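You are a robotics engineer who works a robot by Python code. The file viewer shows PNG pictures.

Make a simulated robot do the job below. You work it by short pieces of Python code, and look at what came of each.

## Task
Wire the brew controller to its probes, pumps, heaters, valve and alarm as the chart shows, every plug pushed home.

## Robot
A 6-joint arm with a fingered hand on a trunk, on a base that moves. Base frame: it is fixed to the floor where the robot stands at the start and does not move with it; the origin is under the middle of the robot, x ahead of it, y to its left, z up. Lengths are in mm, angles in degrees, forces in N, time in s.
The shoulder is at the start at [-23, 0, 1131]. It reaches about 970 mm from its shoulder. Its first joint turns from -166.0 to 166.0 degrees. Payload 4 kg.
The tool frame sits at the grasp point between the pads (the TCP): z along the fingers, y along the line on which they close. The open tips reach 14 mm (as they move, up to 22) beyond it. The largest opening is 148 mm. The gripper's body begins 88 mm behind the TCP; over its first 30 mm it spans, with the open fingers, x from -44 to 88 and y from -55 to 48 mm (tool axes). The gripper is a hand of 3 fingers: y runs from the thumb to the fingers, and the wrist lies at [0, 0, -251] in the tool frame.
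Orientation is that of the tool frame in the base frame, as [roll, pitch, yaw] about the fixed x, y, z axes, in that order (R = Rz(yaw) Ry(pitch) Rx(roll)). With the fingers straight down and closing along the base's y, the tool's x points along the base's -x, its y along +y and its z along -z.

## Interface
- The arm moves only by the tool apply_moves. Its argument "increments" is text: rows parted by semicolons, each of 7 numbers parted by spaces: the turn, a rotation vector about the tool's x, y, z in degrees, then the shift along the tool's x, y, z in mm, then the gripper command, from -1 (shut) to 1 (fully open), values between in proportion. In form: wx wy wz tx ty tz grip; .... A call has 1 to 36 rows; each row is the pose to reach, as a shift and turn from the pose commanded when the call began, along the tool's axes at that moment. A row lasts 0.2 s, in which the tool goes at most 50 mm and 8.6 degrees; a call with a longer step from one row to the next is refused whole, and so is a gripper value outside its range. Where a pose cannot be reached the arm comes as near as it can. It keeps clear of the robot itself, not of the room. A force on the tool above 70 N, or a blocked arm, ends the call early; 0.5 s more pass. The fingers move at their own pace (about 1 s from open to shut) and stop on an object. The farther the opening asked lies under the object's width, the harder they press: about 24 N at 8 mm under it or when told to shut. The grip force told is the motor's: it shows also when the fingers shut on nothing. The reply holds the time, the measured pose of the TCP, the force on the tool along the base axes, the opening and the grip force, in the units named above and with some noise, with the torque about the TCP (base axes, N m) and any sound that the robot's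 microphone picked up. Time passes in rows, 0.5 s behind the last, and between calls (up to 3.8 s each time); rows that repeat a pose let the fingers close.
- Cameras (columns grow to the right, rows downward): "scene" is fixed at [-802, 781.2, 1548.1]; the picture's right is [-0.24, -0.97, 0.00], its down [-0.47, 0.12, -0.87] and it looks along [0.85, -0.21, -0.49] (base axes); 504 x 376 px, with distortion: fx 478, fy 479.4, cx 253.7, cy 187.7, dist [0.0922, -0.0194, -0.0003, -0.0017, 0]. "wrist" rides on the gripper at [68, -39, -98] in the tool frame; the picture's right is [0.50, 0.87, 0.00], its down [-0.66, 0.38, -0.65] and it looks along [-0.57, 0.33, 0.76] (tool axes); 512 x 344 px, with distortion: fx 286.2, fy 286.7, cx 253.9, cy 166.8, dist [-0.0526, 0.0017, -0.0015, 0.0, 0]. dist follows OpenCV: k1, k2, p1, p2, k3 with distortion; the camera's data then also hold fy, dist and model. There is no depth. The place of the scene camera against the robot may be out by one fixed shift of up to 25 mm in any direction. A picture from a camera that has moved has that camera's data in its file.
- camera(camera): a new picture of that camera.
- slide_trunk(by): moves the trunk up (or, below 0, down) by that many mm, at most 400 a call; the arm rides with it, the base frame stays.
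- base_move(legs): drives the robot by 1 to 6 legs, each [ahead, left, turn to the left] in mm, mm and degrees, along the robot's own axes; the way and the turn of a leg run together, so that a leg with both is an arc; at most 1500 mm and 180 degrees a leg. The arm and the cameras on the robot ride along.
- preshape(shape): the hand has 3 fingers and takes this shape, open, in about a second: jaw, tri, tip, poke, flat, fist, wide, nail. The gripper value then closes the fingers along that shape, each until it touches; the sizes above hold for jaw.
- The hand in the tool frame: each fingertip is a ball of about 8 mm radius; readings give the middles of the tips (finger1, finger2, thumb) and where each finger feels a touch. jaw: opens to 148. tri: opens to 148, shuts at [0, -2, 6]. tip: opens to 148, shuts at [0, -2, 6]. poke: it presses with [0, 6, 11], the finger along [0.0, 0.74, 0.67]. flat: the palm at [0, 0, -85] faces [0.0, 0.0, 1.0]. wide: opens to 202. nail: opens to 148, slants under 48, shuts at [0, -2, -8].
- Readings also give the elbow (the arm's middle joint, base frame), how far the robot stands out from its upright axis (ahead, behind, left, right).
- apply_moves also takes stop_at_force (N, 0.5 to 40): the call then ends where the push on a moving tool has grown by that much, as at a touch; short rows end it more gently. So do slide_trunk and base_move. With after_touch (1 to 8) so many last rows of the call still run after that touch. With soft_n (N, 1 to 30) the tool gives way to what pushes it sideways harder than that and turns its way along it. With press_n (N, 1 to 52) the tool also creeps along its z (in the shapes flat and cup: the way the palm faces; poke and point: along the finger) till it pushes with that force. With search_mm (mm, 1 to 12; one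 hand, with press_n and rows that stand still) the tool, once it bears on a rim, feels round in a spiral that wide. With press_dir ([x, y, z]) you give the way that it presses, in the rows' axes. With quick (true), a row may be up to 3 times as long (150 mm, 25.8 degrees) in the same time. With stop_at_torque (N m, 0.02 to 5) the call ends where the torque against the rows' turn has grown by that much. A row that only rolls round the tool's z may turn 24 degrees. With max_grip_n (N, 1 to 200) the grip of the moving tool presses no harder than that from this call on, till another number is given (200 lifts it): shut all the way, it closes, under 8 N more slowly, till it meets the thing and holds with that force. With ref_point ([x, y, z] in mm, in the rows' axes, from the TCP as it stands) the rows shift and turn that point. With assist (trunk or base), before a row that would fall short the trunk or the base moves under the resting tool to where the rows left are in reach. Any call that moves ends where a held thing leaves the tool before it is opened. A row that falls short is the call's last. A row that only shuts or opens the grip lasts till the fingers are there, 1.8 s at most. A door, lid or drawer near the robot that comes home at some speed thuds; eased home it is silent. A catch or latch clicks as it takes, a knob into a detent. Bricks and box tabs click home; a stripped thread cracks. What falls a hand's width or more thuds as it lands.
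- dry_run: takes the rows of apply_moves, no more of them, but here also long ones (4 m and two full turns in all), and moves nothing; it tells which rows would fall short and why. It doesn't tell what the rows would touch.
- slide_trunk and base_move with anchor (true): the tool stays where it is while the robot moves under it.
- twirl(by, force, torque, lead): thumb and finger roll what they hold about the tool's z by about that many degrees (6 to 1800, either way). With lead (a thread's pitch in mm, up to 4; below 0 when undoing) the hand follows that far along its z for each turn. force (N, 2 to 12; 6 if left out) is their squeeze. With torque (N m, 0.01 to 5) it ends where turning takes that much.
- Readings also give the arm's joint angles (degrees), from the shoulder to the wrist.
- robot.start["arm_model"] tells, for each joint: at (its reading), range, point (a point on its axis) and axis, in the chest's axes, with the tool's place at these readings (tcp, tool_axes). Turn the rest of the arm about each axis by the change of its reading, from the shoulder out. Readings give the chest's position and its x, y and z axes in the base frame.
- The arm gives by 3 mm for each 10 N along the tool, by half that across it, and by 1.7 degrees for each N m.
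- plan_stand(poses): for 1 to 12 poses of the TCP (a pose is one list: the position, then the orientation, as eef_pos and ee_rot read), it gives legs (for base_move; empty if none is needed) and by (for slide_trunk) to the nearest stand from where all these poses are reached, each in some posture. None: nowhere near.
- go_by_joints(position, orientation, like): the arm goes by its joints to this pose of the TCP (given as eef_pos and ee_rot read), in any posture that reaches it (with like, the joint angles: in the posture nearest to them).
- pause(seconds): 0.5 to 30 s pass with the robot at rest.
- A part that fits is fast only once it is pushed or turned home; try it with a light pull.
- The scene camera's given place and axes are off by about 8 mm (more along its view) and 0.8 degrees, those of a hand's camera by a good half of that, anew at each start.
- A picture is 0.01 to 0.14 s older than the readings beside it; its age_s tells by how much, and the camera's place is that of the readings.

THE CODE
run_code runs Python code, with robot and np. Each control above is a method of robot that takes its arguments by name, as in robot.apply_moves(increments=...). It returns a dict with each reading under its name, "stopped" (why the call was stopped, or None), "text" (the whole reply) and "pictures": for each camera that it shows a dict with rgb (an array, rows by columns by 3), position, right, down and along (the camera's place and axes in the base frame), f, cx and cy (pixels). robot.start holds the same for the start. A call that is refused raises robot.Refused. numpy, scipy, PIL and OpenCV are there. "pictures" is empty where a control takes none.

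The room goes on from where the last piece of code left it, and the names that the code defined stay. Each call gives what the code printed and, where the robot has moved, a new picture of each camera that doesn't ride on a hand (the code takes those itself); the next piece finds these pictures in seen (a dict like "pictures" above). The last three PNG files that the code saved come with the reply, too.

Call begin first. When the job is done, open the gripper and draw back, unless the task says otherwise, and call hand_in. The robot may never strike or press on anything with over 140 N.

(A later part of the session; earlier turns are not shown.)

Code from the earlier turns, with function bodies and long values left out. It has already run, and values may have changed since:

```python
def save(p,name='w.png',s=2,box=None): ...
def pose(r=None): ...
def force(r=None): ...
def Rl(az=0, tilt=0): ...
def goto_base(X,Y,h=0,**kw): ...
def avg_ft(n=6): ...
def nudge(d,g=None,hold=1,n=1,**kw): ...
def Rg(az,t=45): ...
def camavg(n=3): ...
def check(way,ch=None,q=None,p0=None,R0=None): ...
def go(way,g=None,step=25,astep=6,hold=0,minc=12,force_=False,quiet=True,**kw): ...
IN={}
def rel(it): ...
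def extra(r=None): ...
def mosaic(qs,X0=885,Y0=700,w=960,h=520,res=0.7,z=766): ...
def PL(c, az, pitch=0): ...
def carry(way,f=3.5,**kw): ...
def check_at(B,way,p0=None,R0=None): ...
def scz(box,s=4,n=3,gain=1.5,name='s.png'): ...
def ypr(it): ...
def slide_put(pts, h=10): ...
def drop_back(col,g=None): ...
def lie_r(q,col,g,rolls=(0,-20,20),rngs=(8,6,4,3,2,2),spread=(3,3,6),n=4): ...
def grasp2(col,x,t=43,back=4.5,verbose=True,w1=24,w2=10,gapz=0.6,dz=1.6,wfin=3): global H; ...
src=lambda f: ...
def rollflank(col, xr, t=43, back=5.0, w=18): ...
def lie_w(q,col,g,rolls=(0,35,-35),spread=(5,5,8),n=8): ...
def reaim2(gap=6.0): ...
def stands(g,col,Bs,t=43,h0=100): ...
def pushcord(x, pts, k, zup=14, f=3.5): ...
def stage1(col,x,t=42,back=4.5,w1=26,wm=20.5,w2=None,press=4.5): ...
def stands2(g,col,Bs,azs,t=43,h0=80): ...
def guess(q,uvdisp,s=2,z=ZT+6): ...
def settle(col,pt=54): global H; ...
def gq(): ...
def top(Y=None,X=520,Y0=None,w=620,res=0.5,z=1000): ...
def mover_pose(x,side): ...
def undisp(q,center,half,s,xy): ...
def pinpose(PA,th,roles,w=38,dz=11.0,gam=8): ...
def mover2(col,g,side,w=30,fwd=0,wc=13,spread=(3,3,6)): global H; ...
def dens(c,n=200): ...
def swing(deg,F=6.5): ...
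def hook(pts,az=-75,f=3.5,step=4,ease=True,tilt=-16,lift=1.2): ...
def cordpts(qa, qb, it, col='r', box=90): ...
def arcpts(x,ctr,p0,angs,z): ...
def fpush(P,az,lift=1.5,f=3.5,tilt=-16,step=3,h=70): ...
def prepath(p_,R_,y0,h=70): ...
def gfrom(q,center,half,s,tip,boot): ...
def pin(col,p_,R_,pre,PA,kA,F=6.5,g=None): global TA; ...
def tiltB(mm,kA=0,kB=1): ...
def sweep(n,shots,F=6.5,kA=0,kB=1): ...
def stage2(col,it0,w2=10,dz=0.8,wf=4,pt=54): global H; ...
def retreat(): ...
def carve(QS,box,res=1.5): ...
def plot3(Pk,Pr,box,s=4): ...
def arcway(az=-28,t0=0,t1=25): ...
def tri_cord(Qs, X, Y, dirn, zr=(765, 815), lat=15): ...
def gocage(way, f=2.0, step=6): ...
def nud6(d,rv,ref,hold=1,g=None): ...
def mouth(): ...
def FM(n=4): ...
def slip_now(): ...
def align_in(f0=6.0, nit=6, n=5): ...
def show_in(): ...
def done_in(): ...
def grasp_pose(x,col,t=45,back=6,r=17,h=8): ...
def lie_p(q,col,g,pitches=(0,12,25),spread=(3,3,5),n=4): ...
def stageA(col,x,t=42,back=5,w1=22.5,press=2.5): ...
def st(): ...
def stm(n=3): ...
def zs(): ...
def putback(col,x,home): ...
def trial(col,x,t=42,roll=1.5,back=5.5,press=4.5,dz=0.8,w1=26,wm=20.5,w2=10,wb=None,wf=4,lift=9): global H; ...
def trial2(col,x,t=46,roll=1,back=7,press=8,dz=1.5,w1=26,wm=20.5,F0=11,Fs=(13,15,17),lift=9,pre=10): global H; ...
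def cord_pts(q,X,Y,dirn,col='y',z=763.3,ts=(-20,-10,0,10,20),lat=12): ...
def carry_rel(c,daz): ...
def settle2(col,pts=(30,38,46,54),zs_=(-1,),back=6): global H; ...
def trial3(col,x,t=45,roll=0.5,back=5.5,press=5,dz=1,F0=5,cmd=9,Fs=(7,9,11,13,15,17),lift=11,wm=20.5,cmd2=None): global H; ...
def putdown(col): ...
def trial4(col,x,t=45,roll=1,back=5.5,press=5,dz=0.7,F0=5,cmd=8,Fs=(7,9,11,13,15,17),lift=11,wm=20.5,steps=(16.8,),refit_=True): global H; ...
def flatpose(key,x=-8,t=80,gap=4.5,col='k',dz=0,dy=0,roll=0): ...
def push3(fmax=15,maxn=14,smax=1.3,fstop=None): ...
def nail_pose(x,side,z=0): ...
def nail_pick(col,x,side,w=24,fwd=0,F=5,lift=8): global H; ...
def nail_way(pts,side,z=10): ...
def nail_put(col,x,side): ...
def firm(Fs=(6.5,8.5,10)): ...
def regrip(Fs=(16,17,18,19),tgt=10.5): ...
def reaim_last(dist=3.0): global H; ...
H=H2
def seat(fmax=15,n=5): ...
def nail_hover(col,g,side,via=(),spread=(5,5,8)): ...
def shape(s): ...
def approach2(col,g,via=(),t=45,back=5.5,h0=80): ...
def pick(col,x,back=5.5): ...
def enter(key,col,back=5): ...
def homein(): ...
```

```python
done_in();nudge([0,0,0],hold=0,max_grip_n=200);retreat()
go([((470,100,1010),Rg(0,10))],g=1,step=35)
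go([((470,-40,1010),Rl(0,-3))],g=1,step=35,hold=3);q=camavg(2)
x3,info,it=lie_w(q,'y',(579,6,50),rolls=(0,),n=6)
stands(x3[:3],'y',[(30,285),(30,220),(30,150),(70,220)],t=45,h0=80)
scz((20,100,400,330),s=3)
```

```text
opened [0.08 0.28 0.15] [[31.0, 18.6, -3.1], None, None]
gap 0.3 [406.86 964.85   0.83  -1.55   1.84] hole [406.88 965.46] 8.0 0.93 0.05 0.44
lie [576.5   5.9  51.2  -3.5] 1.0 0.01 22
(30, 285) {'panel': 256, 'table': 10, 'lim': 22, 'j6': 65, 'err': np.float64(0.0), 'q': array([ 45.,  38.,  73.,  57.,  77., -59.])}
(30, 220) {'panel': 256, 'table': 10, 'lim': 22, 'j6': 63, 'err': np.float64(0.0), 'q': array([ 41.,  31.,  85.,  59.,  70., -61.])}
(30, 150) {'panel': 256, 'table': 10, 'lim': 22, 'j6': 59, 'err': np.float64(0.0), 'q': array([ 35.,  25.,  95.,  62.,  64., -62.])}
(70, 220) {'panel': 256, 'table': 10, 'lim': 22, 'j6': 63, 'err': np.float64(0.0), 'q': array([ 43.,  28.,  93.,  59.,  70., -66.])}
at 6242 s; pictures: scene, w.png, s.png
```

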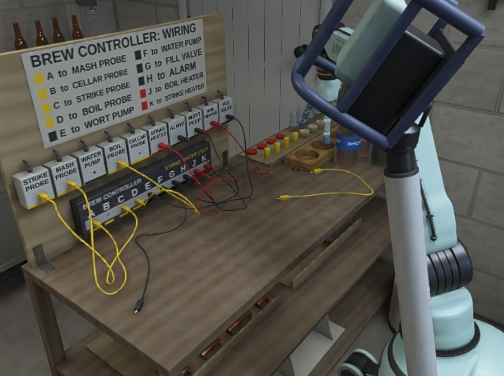

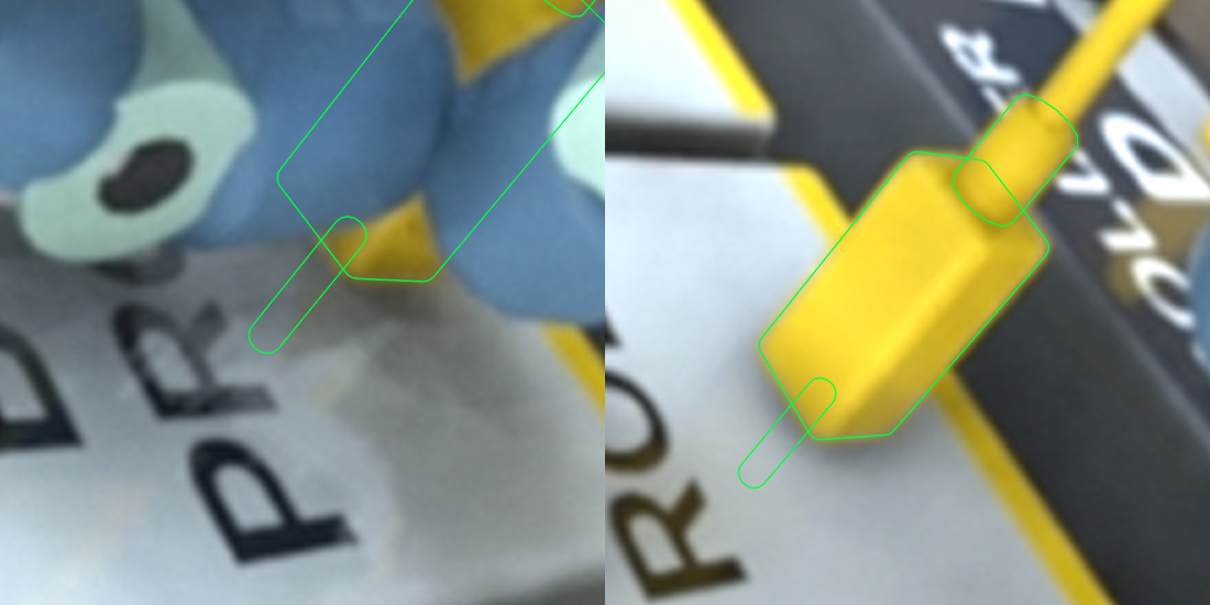

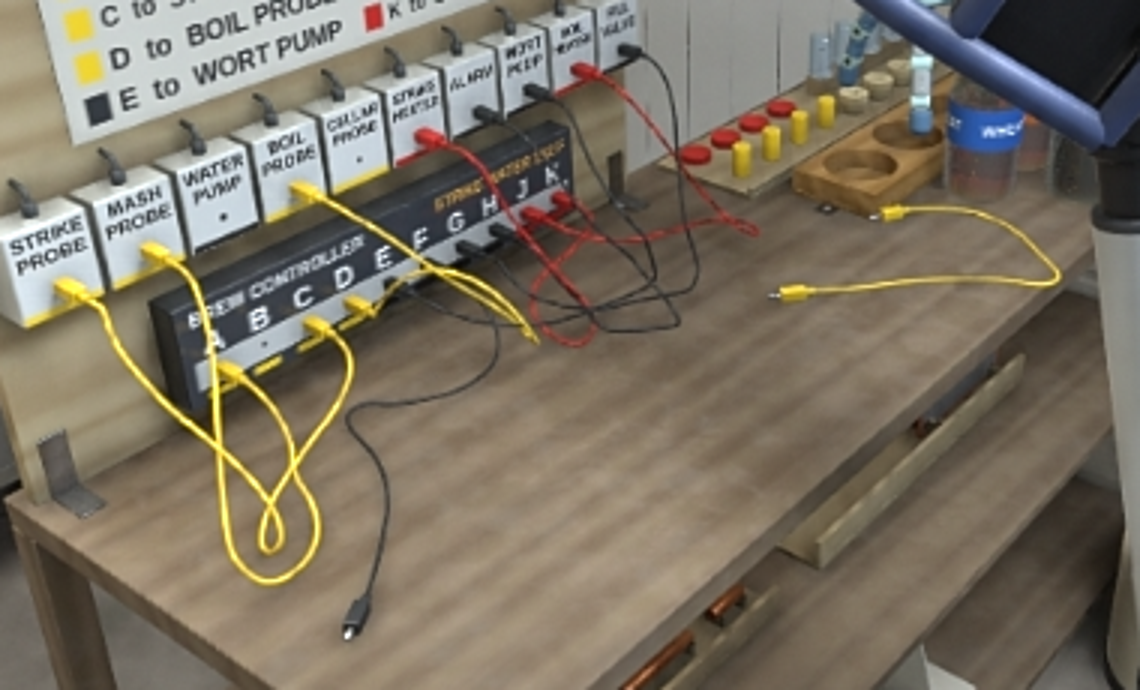

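```python
go([((470,100,1000),Rg(0,15))],g=1,step=35,astep=8)
goto_base(35,270)
x,a0=approach2('y',x3[:3],via=[((500,50,960),Rg(25,30))],back=6);save(a0,'d.png',1)
a=pick('y',x,back=6)
if a is not None: save(a,'c.png',1.1)
```

```text
base [ 34.16 269.39  -0.45]
lie [579.2   7.   52.3   1.8] 1.0 0.01 60
None
lie [579.8   7.4  52.5   0.1] 1.0 0.03 73
t45 roll1 back6 press5 F0 5 -> weak
     s1[z 1.7 2.6 sep 31.3 D 27.5 w 21.0 F 0.0 n1 Fz 5]
     w16.8[z 3.0 2.4 sep 24.4 D 16.0 w 16.9 F 3.4 n2 Fz 2]
     c1[z 3.2 3.2 sep 24.1 D 14.7 w 15.2 F 5.0 n2 Fz 3]
     up[z 11.4 11.9 sep 26.3 D 17.7 w 14.9 F 3.3 n2 Fz -0]
  G3 [24.8 16.2 14.8  3.9  2. ]
  F 6.5 [26.1 17.6 14.4  2.9  2. ]
  F 8.5 [26.1 16.6 14.   4.   2. ]
  F 10 [24.1 13.8 13.9  4.   2. ]
 lim 11.5 [24.1 13.8 13.3  5.2  2. ]
 lim 13 [24.4 13.  13.8  6.2  2. ]
 lim 14.5 [23.5 12.  13.5  6.6  2. ]
 lim 16 [23.5 12.3 13.5  6.8  2. ]
 lim 17 [23.4 10.1 12.7 12.   3. ]
[23.   9.9 12.2 12.4  3. ]
[23.  10.2 12.2 11.8  3. ]
  try 46 3 pitch 50.0 [-1.9  0.4 -0.1  0.   4.  -0.5] 0.82 0.28 43
  try 52 3 pitch 50.7 [-1.6  0.5  0.8  0.6 -1.3 -1. ] 0.85 0.25 41
  try 58 3 pitch 51.6 [-1.5  0.6  1.7  1.5 -6.4 -1.4] 0.83 0.22 40
pitch 50.7
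  tips [array([-4.8, -0.8, 12.4]), array([ -7.1, -12.5,   2.4]), array([-7.4, 10.6,  2.3])] touch [array([-0.5, -3.6,  4.8]), array([-7.4, -7.5,  2.6]), array([-7.7,  5.4,  2.7])] F [-0.11  0.21 -0.17] w 12.3 12.0
at 6293 s; pictures: scene, d.png, c.png
```

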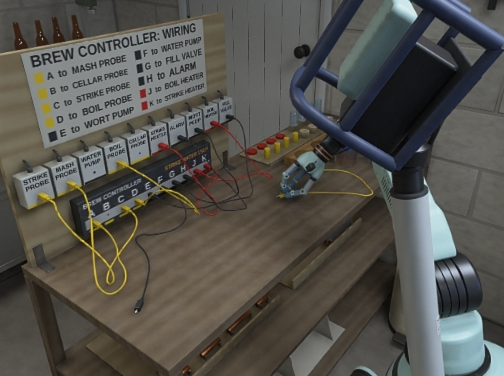

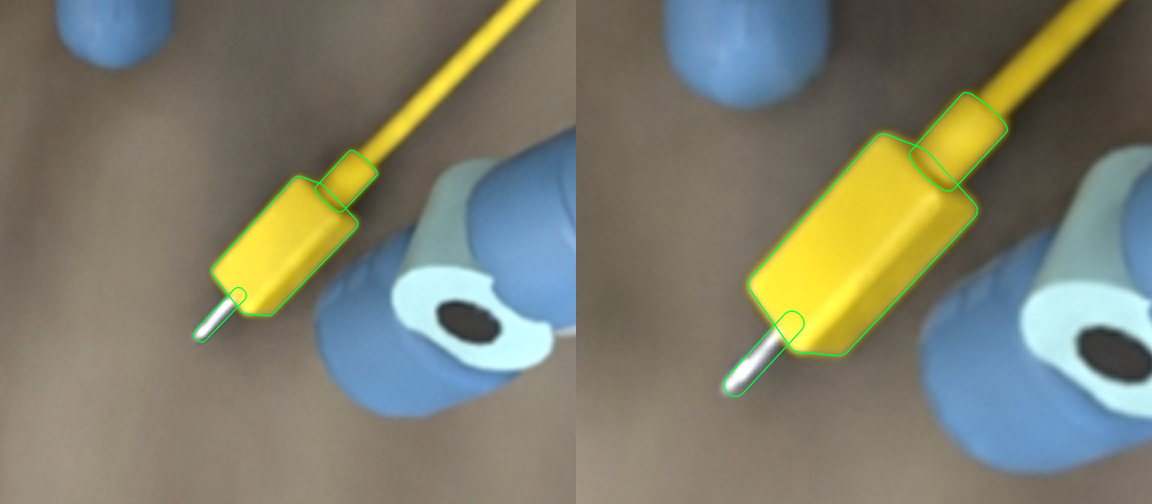

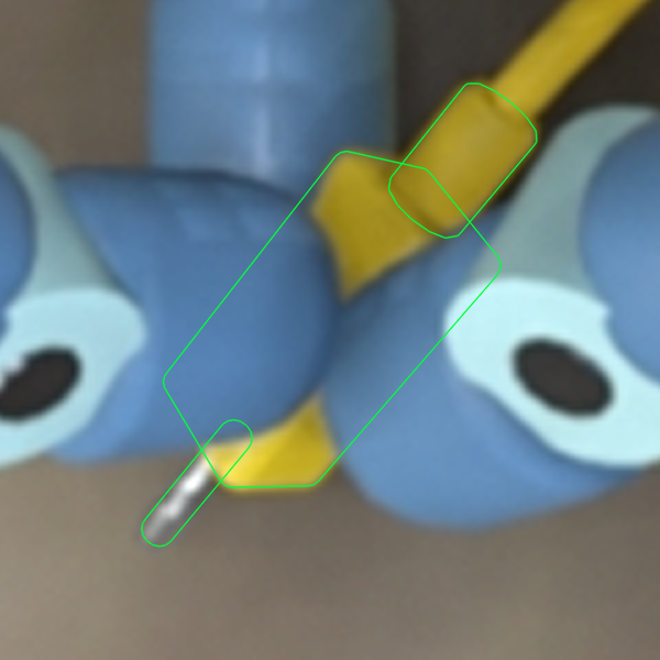

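```python
way=[PL((578,30,810),58,8),PL((565,150,830),65,15),PL((560,320,845),55,20),PL((600,450,860),30,20),PL((690,470,858),5,14),PL((775,465,840),0,0)]
print(check(way))
carry(way[:4],f=2.5);print(np.round(st(),1),force())
scz((20,100,400,330),s=3)
```

```text
{'air': 173, 'amber': 314, 'stout': 424, 'pale': 224, 'wheat': 127, 'panel': 77, 'table': 36, 'lim': 34, 'j6': 20, 'err': np.float64(0.0), 'q': array([-21.,  27.,  80., -61.,  21., 127.])}
[23.3 10.9 12.9 12.1  3. ] [-0.78 -0.03  0.1 ]
at 6312 s; pictures: scene, s.png
```

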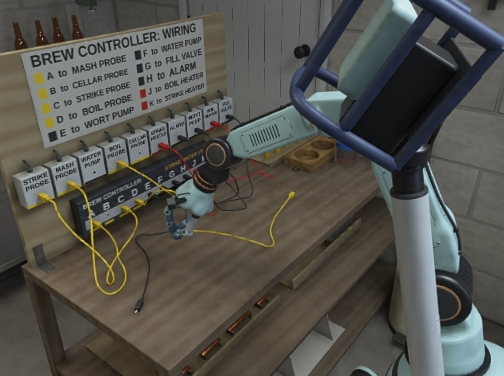

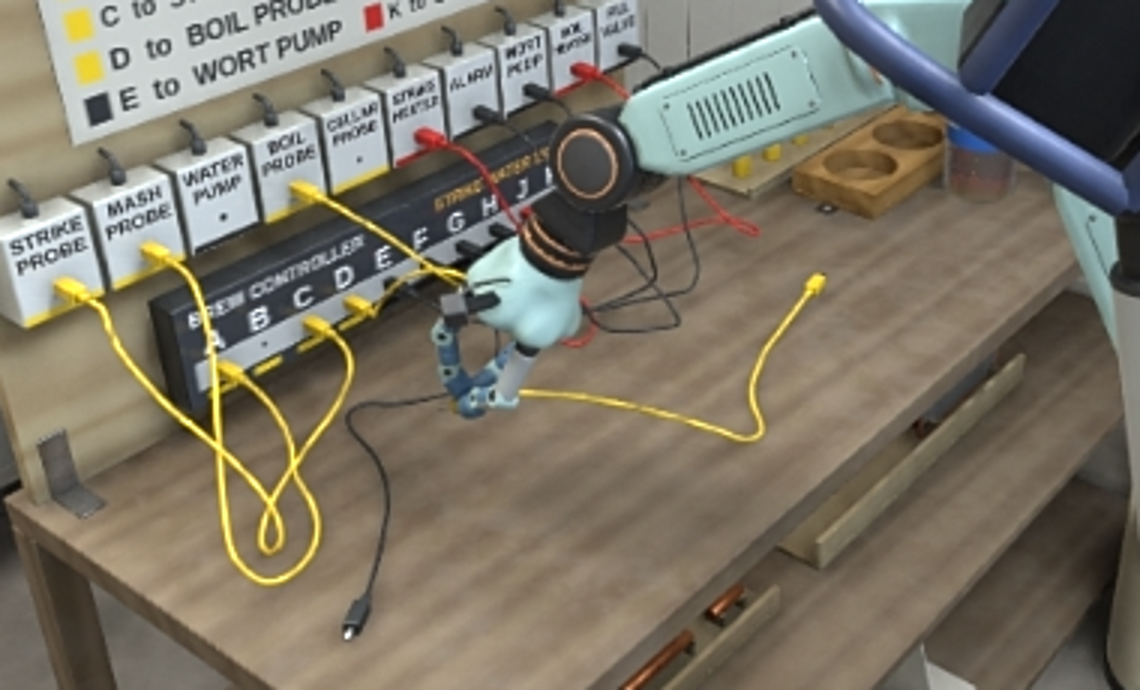

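```python
carry(way[4:],f=2.5);print(np.round(st(),1),force())
enter('B','y',back=6)
```

```text
[23.3 10.3 12.1 12.5  3. ] [ 0.43 -1.09  0.5 ]
  try 46.696632123512174 3 pitch 49.5 [-0.9  0.2 -1.2 -2.   2.8  1.7] 0.74 0.08 38
  try 52.696632123512174 3 pitch 50.4 [-0.6  0.3 -0.5 -3.  -2.3  1.5] 0.85 0.16 40
pitch 50.4
  tips [array([-5. , -2.9, 14.1]), array([ -7.2, -13.1,   3.7]), array([-6.5, 10.2,  4.3])] touch [array([-1. , -4.7,  7.1]), array([-7. , -8.5,  3.6]), array([-6.5,  5.9,  4.2])] F [ 0.43 -1.09  0.5 ] w 12.1 12.5
F0 [-0.01 -0.25 -0.  ]
refit [ 0.2 -0.1 -0.   0.3 -0.6  0.4] 1.0 pitch 49.9
hole [464.11 827.98] map [464.97 826.92]
hole [464.56 828.01] tip->hole [ 8.91 -0.84 -0.88]
hole [465.32 829.19] tip->hole [4.67 0.58 1.72]
hole [465.08 828.25] tip->hole [ 7.57 -0.96 -0.97]
hole [464.03 827.8 ] tip->hole [ 7.46 -0.35 -1.52]
refit [ 0.4 -0.4  0.2  0.2 -0.5  0.9] 0.93
hole [464.03 827.81] tip->hole [ 7.03 -0.42 -1.97]
steps 4 F [-2.78  0.18  1.6 ] model tip [852.56 464.97 828.09]
[23.2  9.4 13.4 17.   3. ]
at 6337 s; pictures: scene, d.png, c.png
```

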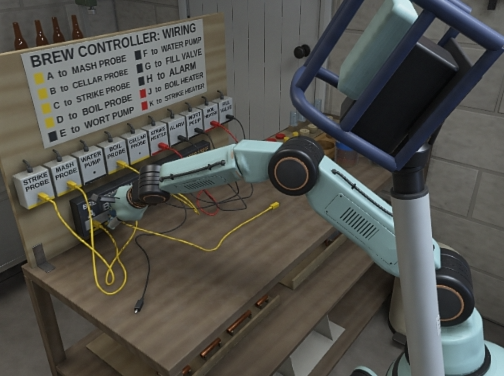

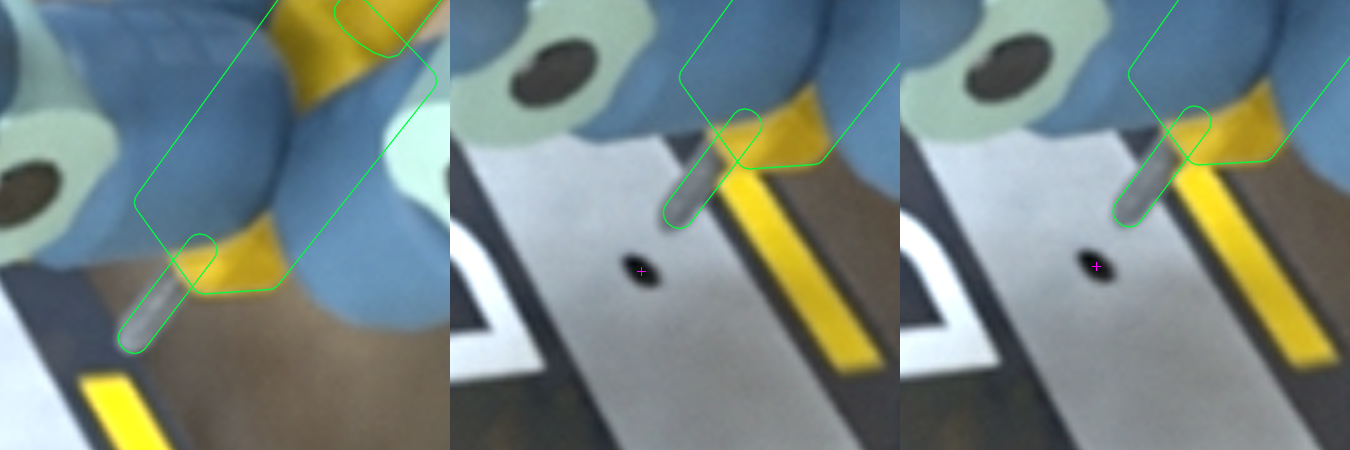

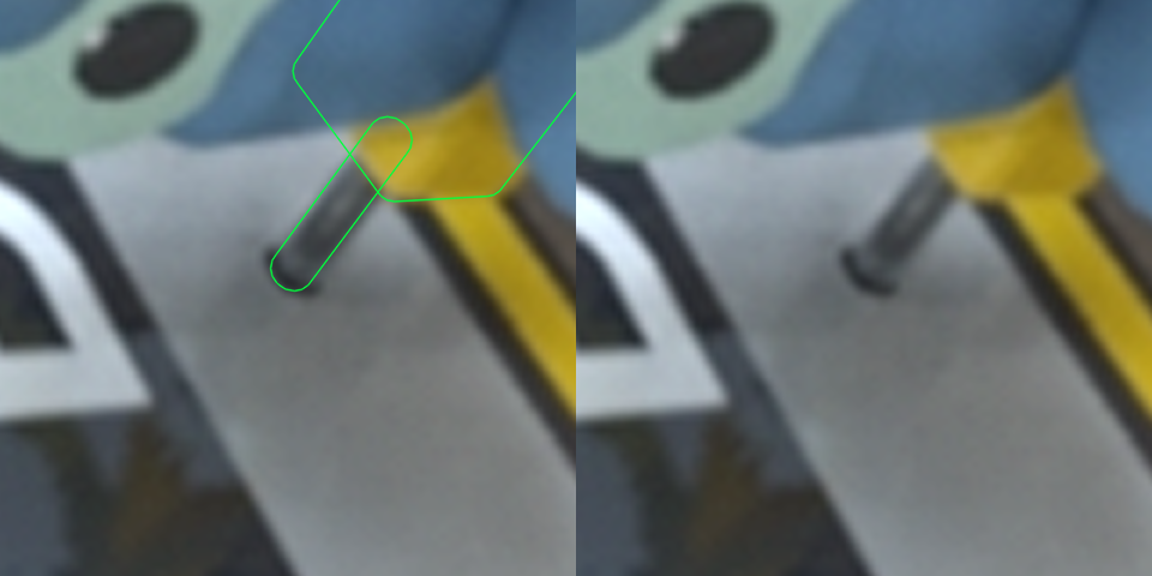

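```python
IN['hole']=np.array([464.9,828.4])
nudge([-0.3,0,0.8],hold=1)
align_in(f0=4,nit=7,n=3)
gap,inl,s=slip_now();print(gap,inl,np.round(st(),1));IN['Hs']=H
if gap<11 and inl>0.7:
    res_=push3(fmax=14,maxn=18,fstop=14.5,smax=2.0);print(res_)
rel(IN['it2']);save(show_in(),'c.png',1.1)
```

```text
al x 2.0 F[-0.6  0.4  0. ] M[ 17.  -7. -10.] [0. 0. 0.]
 al x 2.7 F[-1.2  0.8  0.6] M[ 36. -23. -11.] [0. 0. 0.]
 al x 2.7 F[-2.   0.4  0.5] M[ 40. -10.   5.] [0. 0. 0.]
 al x 4.4 F[-2.3  0.3  0.9] M[  1. -28.  11.] [0. 0. 0.]
 al x 4.6 F[-3.2  0.9  1.4] M[19.  4. -7.] [0. 0. 0.]
 al x 4.7 F[-3.   0.8  0.9] M[ 15.  -1. -17.] [0. 0. 0.]
10.082549211750688 0.93 [23.2  9.5 13.4 17.1  3. ]
 F[-2.6  0.7  0.9] M[ -6. -11.] gap 7.1 (0.96) slip -0.5 sep 23.2 D 9.2 grip 13.0/17.2 
 F[-3.4  0.   1.1] M[-34.   5.] gap 6.2 (0.96) slip -0.6 sep 23.2 D 9.2 grip 13.1/17.4 
 F[-4.9 -0.3  1.2] M[-7.  5.] gap 5.1 (0.96) slip -0.6 sep 23.2 D 9.2 grip 13.0/17.3 
 F[-6.7  0.1  0.8] M[-24. -23.] gap 4.8 (1.00) slip -0.7 sep 23.2 D 9.2 grip 13.1/17.6 
 F[-7.6  0.5  0.8] M[-27.   8.] gap 4.5 (1.00) slip -0.5 sep 23.7 D 8.8 grip 14.0/16.6 
 F[-8.3  0.5  0.8] M[-58. -28.] gap 4.0 (1.00) slip -0.4 sep 23.2 D 8.7 grip 14.3/17.0 
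 F[-10.   -0.2   0.7] M[-27.  26.] gap 3.4 (1.00) slip -0.5 sep 21.6 D 10.0 grip 14.2/17.2 
 F[-8.  -0.2  0.6] M[-8. -1.] gap 1.1 (0.92) slip -0.4 sep 21.6 D 9.7 grip 13.7/16.8 
 F[-7.9  0.   0.3] M[-39.  -7.] gap 1.2 (1.00) slip -0.3 sep 21.6 D 9.7 grip 13.7/16.7 
 F[-7.2  0.7  0.5] M[-8. -5.] gap 0.4 (1.00) slip -0.2 sep 23.2 D 9.5 grip 14.2/17.1 
 F[-8.6  0.3  0.5] M[-39.   7.] gap -0.6 (1.00) slip -0.5 sep 22.4 D 9.3 grip 14.2/16.8 
 F[-11.    0.2   0.3] M[-37.  -3.] gap -1.1 (1.00) slip -0.6 sep 23.3 D 9.6 grip 13.8/16.9 
 F[-13.2  -0.4   1.1] M[-36.  26.] gap -1.3 (0.96) slip -0.6 sep 23.3 D 10.3 grip 13.9/17.2 
 F[-14.1  -1.   -0.4] M[-57.  45.] gap -1.4 (1.00) slip -0.6 sep 23.6 D 9.4 grip 14.7/16.7 
home
  tips [array([-2.3, -0.4, 13.3]), array([ -6.1, -11.6,   3.1]), array([-4.6, 11.8,  5.8])] touch [array([0.9, 1.5, 6.8]), array([-5.5, -6.3,  4.1]), array([-4.6,  6.1,  6.1])] F [-13.63  -0.96  -0.49] w 14.7 16.7
at 6386 s; pictures: scene, c.png
```

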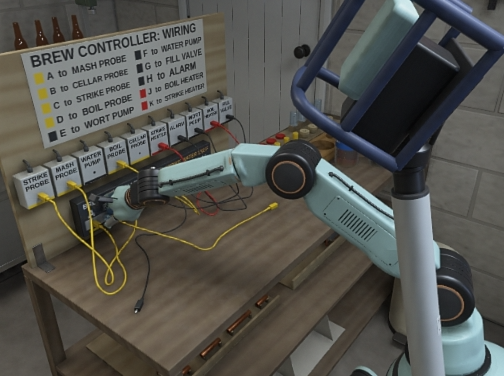

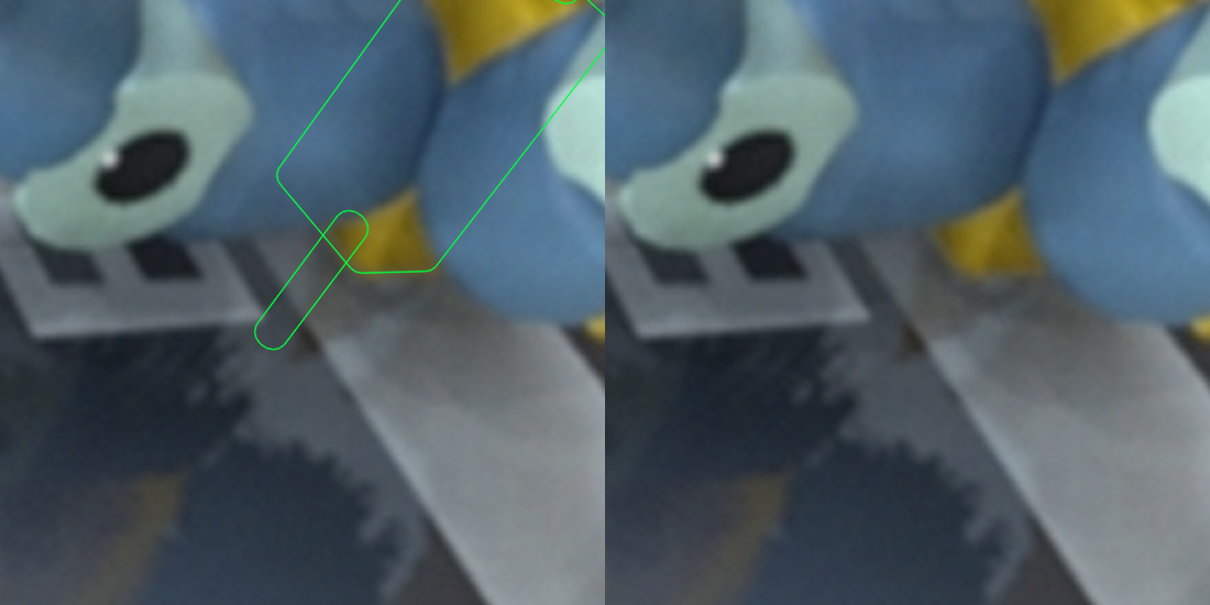

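```python
done_in();nudge([0,0,0],hold=0,max_grip_n=200)
p,R=pose();r=go([(p+[-40,-5,20],R),(p+[-130,-15,70],R),(p+[-200,-40,150],R)],step=12,stop_at_force=2);print(r['stopped'],force())
if not r['stopped']:
    go([((500,350,1020),Rg(0,12))],g=1,step=35)
    qs=[]
    for X,Y in [(480,520),(480,200)]:
        go([((X,Y,1020),Rl(0,-3))],g=1,step=35,hold=3);qs.append(camavg(2))
    save(mosaic(qs,X0=870,Y0=720,w=760,h=470,res=0.6),'o.png',1);scz((20,100,400,330),s=3)
```

```text
opened [-0.25 -0.13 -0.07] [[21.1, 7.6, 10.4], None, None]
gap 0.8 [464.71 828.07   0.72   0.08   0.69] hole [464.16 827.62] 7.1 0.92 0.05 0.47
None [ 0.79 -0.61 -0.3 ]
at 6413 s; pictures: scene, w.png, o.png, s.png
```

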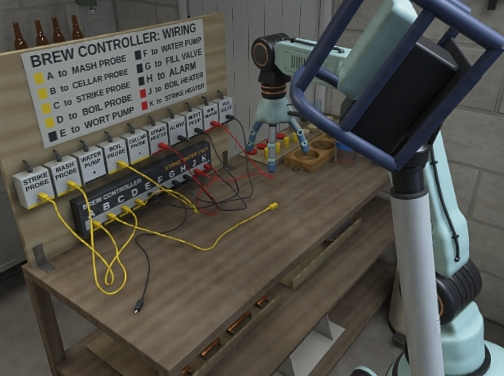

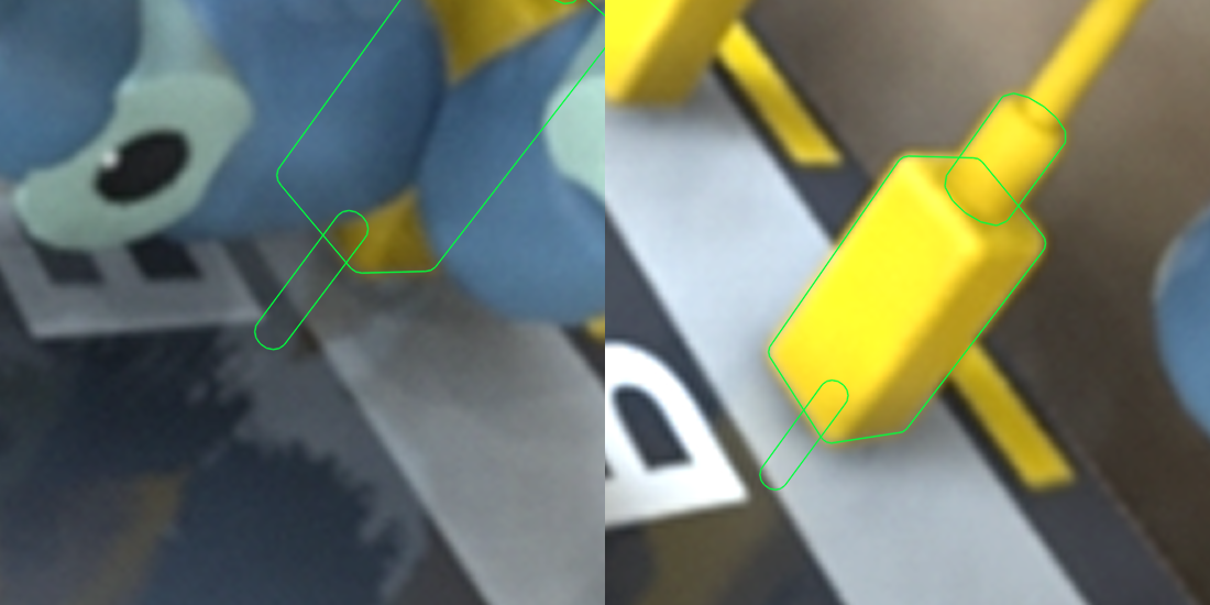

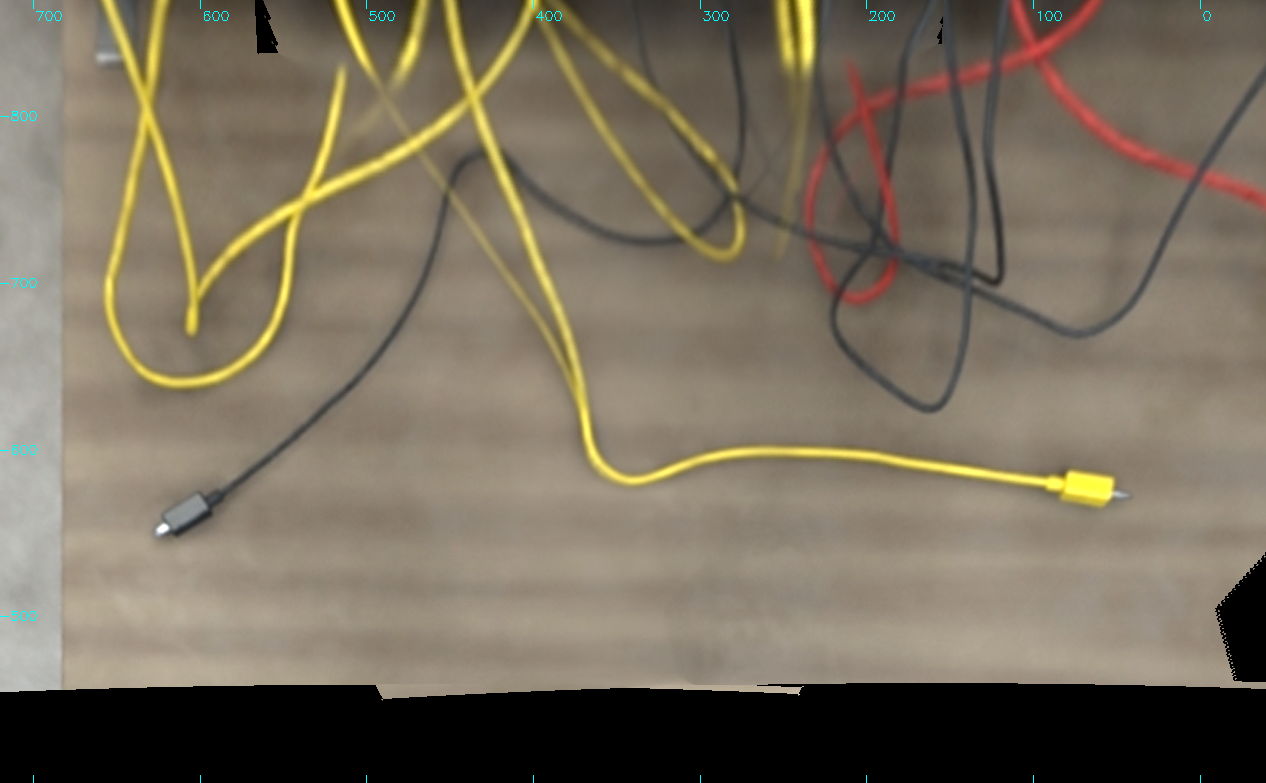

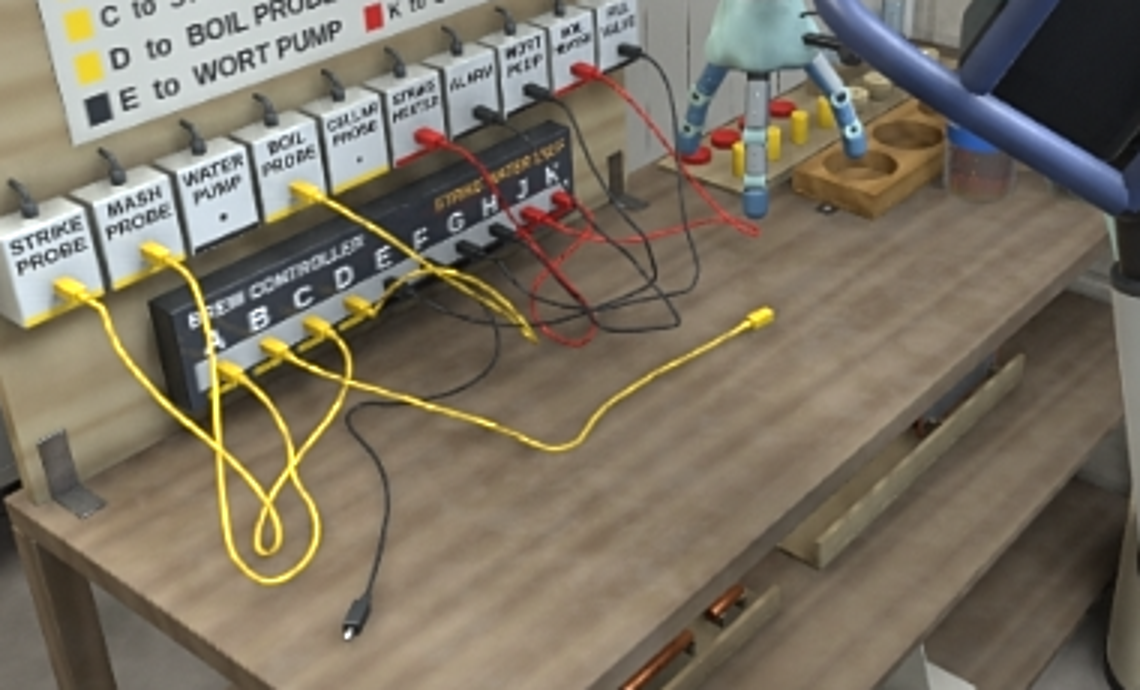

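```python
xk,info,it=lie_w(qs[0],'k',(562,608,125),rolls=(0,),n=6)
xb,info,it=lie_w(qs[1],'y',(578,68,-96),rolls=(0,),n=6)
stands(xk[:3],'k',[(70,300),(70,240),(100,300),(70,360)],t=45,h0=80)
stands((530,540,135),'k',[(70,300),(70,240)],t=45,h0=80)
stands(xb[:3],'y',[(70,510),(70,560),(50,600)],t=45,h0=80)
for B in [(70,510),(70,560),(50,600)]:
    print(B,check_at(B,[((600,400,1000),Rg(0,35)),((760,334,975),Rg(0,48)),((828,334,970),Rg(0,48))]))
```

```text
lie [440.9 807.9 127.    0. ] 0.0 nan 0
lie [576.4  69.1 -99.9   3.4] 1.0 0.01 24
(70, 300) {'panel': 230, 'table': 10, 'lim': 23, 'j6': 51, 'err': np.float64(0.0), 'q': array([-38.,  37.,  73.,  41.,  66., -49.])}
(70, 240) {'panel': 230, 'table': 10, 'lim': 23, 'j6': 50, 'err': np.float64(0.0), 'q': array([-42.,  44.,  60.,  39.,  68., -42.])}
(100, 300) {'panel': 230, 'table': 10, 'lim': 23, 'j6': 50, 'err': np.float64(0.0), 'q': array([-40.,  34.,  80.,  42.,  62., -50.])}
(70, 360) {'panel': 230, 'table': 10, 'lim': 23, 'j6': 54, 'err': np.float64(0.0), 'q': array([-33.,  32.,  83.,  41.,  66., -56.])}
(70, 300) {'panel': 122, 'table': 10, 'lim': 18, 'j6': 66, 'err': np.float64(0.0), 'q': array([-11.,  35.,  73.,  33.,  88., -73.])}
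(70, 240) {'panel': 122, 'table': 10, 'lim': 20, 'j6': 64, 'err': np.float64(0.0), 'q': array([-17.,  37.,  68.,  34.,  87., -68.])}
(70, 510) {'panel': 175, 'table': 10, 'lim': 8, 'j6': 50, 'err': np.float64(0.3), 'q': array([ 26.,  34.,  76., -48.,  54., 163.])}
(70, 560) {'panel': 175, 'table': 10, 'lim': 14, 'j6': 49, 'err': np.float64(0.3), 'q': array([ 31.,  38.,  69., -46.,  53., 157.])}
(50, 600) {'panel': 175, 'table': 10, 'lim': 22, 'j6': 51, 'err': np.float64(0.3), 'q': array([ 33.,  46.,  55., -42.,  56., 150.])}
(70, 510) {'panel': 16, 'table': 198, 'lim': 23, 'j6': 32, 'err': np.float64(0.0), 'q': array([19., 26., 59., 28., 38., 28.])}
(70, 560) {'panel': 16, 'table': 198, 'lim': 23, 'j6': 37, 'err': np.float64(0.0), 'q': array([24., 30., 52., 32., 43., 24.])}
(50, 600) {'panel': 16, 'table': 198, 'lim': 22, 'j6': 42, 'err': np.float64(0.2), 'q': array([26., 40., 33., 30., 51., 27.])}
at 6413 s; pictures: none, as the robot has not moved
```

```python
go([((480,400,1000),Rl(0,-3))],g=1,step=35)
goto_base(70,310)
shape('nail')
g=(562,608,125)
wayB=nail_way([(545,590,126),(520,555,125,8)],1,z=10)
pg,R=nail_pose(g,1)
print(check([((520,560,930),Rl(-10,0)),(pg+[0,0,120],R),(pg,R)]+wayB))
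x,a=nail_hover('k',g,1,via=[((520,560,930),Rl(-10,0))])
b=nail_pick('k',x,1)
save(np.hstack([a,b]),'d.png',1)
if st()[4]>=2:
    r=go(wayB,step=8,astep=4,hold=2,stop_at_force=2.5);print(r['stopped'],force(),np.round(st(),1))
    xk,a=nail_put('k',(520,555,125),1);save(a,'c.png',1)
```

```text
base [ 66.75 312.45  -0.25]
{'air': 690, 'amber': 837, 'stout': 929, 'pale': 779, 'wheat': 690, 'panel': 219, 'table': 5, 'lim': 26, 'j6': 56, 'err': np.float64(0.3), 'q': array([-30.,  19.,  94.,  -8.,  56.,  -1.])}
lie [562.4 607.7 121.4   0.6] 1.0 0.09 63
  tips [array([ 18.3, -14.1,   1.1]), array([-16.5, -13.7,   0.6]), array([ 1. , 16.8,  1.6])] touch [None, None, array([ 1.7, 15.8, -4.7])] F [-0.57 -0.57  0.1 ] w 23.6 0.2
  tips [array([ 18.3, -14.2,   0.6]), array([-16.5, -13.8,   0.1]), array([ 1. , 16.6,  1.1])] touch [array([ 17.8, -14.5,  -7.2]), array([-15.1, -14.1,  -6.8]), array([ 0.9, 15.3, -5.7])] F [0.44 0.13 2.09] w 24.2 0.0
  tips [array([ 14.6, -13. ,   1.6]), array([-12.8, -12.6,   1.6]), array([ 0.1, 12.7,  1.3])] touch [array([12.4, -8. , -3.5]), array([-12.3,  -6.6,   1.2]), array([0.5, 8.2, 0.6])] F [-0.42 -0.01  2.34] w 19.0 4.6
None [27.9 25.5 17.6  3.5  3. ]
None [ 0.37 -0.39 -0.12] [28.7 25.9 17.6  3.7  3. ]
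lie [518.  554.1 129.3  -5.2] 0.97 0.13 62
at 6439 s; pictures: scene, d.png, c.png
```

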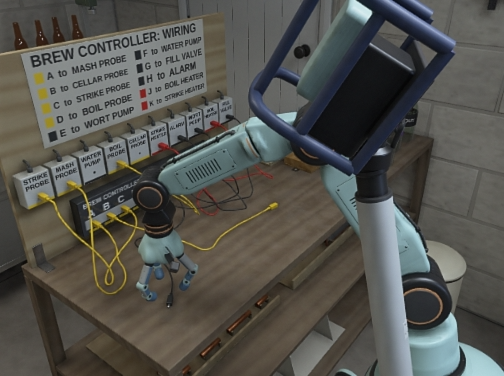

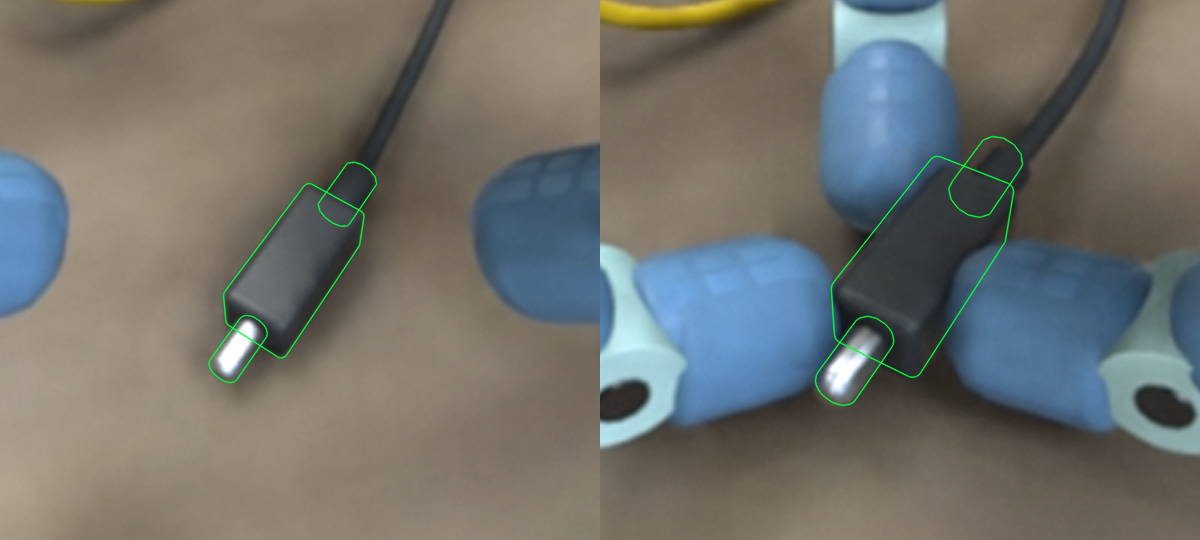

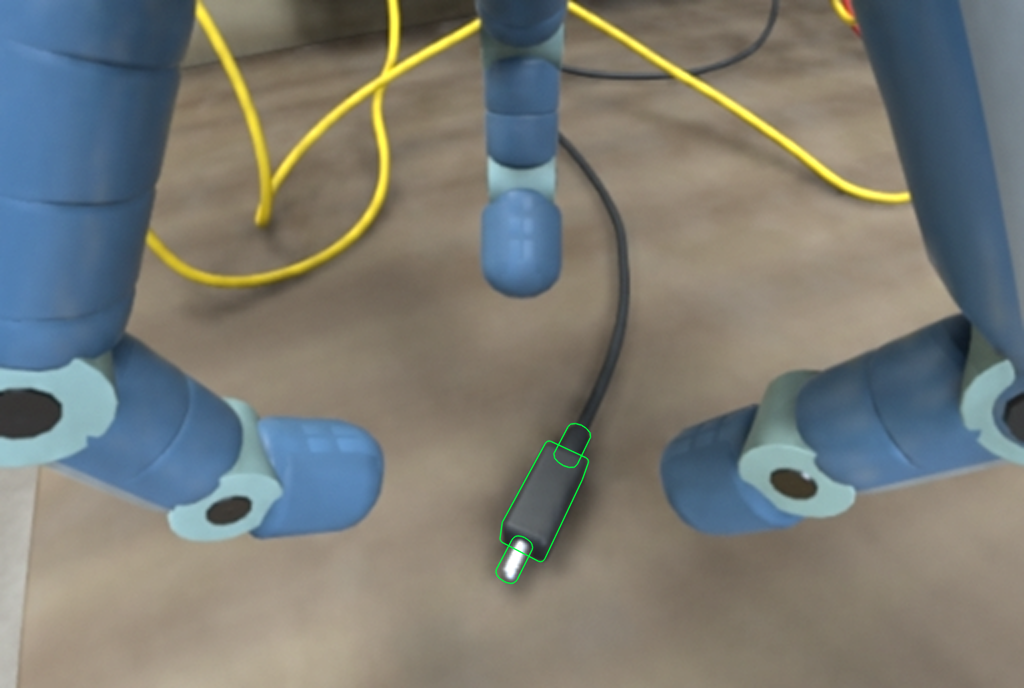

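```python
go([((510,540,900),Rl(-10,0)),((490,500,980),Rg(20,12))],g=1,step=30,astep=8);shape('tip')
x,a0=approach2('k',xk[:3],via=[((500,520,960),Rg(70,30))],back=6.5);save(a0,'d.png',1)
print(x)
```

```text
lie [518.4 552.6 129.8  -1.6] 1.0 0.02 62
None
lie [518.9 553.4 130.   -3. ] 1.0 0.05 72
[518.92 553.37 130.01]
at 6449 s; pictures: scene, d.png
```

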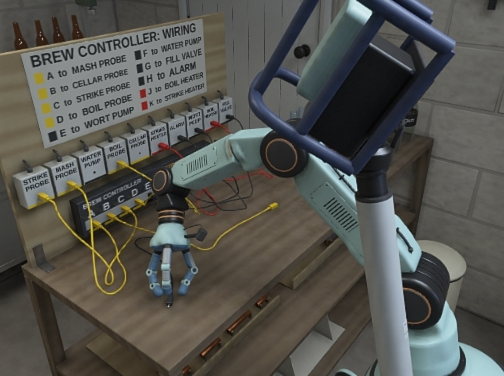

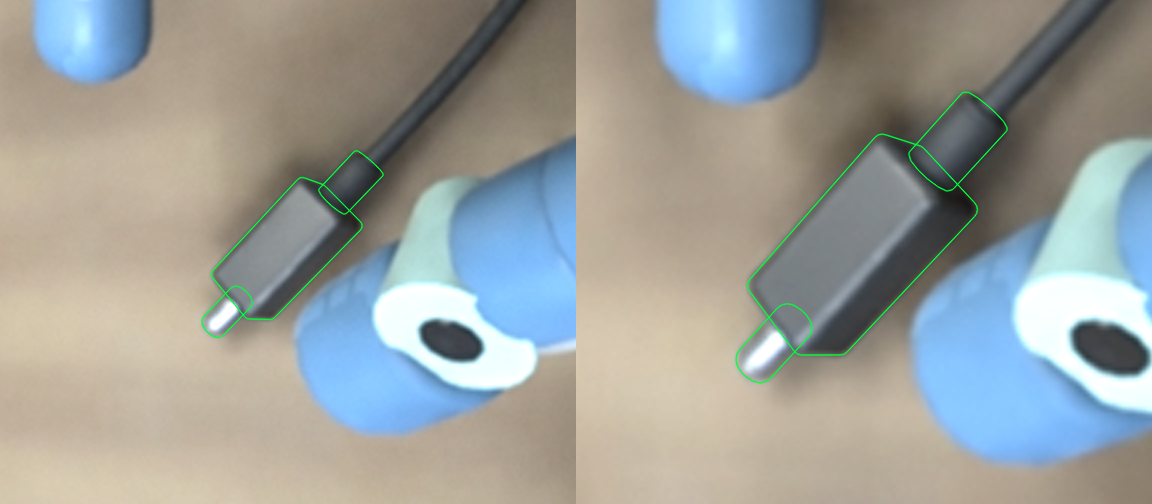

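```python
a=pick('k',x,back=6)
if a is not None: save(a,'c.png',1.1)
```

```text
t45 roll1 back6 press5 F0 5 -> weak
     s1[z 1.6 2.2 sep 30.1 D 27.0 w 20.5 F 0.0 n1 Fz 6]
     w16.8[z 3.2 2.2 sep 24.8 D 16.3 w 18.7 F 5.0 n2 Fz 3]
     c1[z 1.0 2.3 sep 25.0 D 16.9 w 17.8 F 5.2 n2 Fz 4]
     up[z 11.2 11.5 sep 25.6 D 20.0 w 16.9 F 3.2 n2 Fz 0]
  G3 [26.1 18.1 15.2  3.7  2. ]
  F 6.5 [26.2 19.  14.5  2.9  2. ]
  F 8.5 [26.2 17.6 15.3  3.9  2. ]
  F 10 [24.5 15.  13.8  4.8  2. ]
 lim 11.5 [24.2 14.5 14.1  5.2  2. ]
 lim 13 [24.2 13.9 15.2  6.   2. ]
 lim 14.5 [24.2 13.6 15.4  6.5  2. ]
 lim 16 [24.2 12.6 13.8  7.3  2. ]
 lim 17 [24.2 12.6 13.7  7.8  2. ]
[24.2 12.6 13.7  7.6  2. ]
[24.2 12.6 13.7  8.   2. ]
  try 46 3 pitch 46.1 [ 1.7  0.7 -0.4 -1.6  0.1  1.3] 0.91 0.17 32
  try 52 3 pitch 49.4 [ 2.7  0.3  0.1  0.9 -2.6 -0.7] 0.81 0.18 28
  try 58 3 pitch 57.1 [-0.4  0.4 -1.3 -3.2 -0.8 -1.8] 0.76 0.39 21
pitch 46.1
  tips [array([-5.8, -0. , 15.2]), array([-10.6, -12.5,   3.1]), array([-10.2,  11.6,   4. ])] touch [None, array([-10.4,  -6.4,   3.8]), array([-10.9,   5.7,   3.9])] F [-0.19  0.   -0.02] w 13.7 7.9
at 6491 s; pictures: scene, c.png
```

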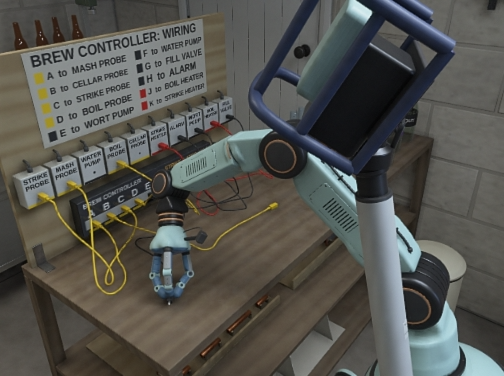

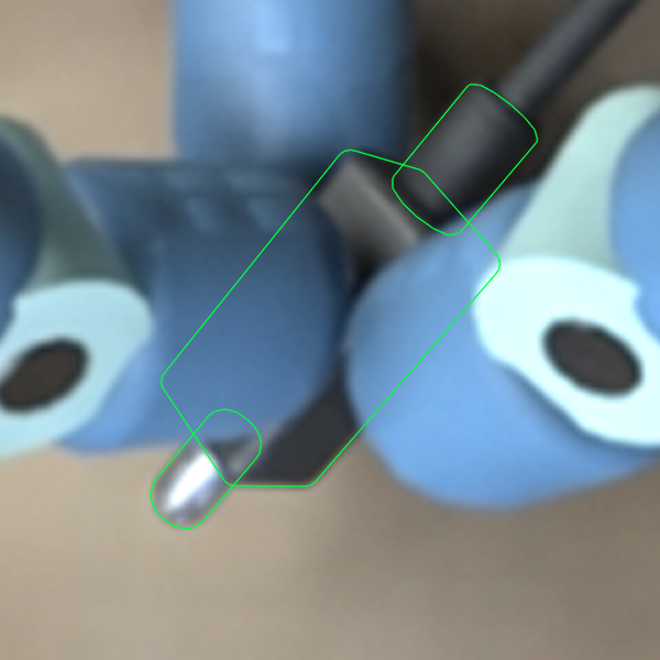

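```python
way=[PL((530,540,835),108,8),PL((570,510,915),65,15),PL((660,490,968),25,10),PL((775,482,972),0,0)]
print(check(way))
for w in way:
    carry([w],f=2.0,hold=1);print(np.round(st(),1),avg_ft(2)[0])
scz((20,110,300,320),s=4)
```

```text
{'air': 662, 'amber': 814, 'stout': 913, 'pale': 733, 'wheat': 631, 'panel': 77, 'table': 31, 'lim': 34, 'j6': 35, 'err': np.float64(0.0), 'q': array([-21.,  16.,  73., -31.,  37.,  98.])}
[24.2 11.4 13.7  7.8  2. ] [ 0.06  0.05 -0.31]
[24.2 11.4 13.7  7.9  2. ] [-0.14 -0.04 -0.07]
[24.2 11.4 13.7  8.   2. ] [-0.03  0.16 -0.09]
[24.2 11.4 13.7  7.8  2. ] [-0.08 -0.4   0.08]
at 6512 s; pictures: scene, s.png
```

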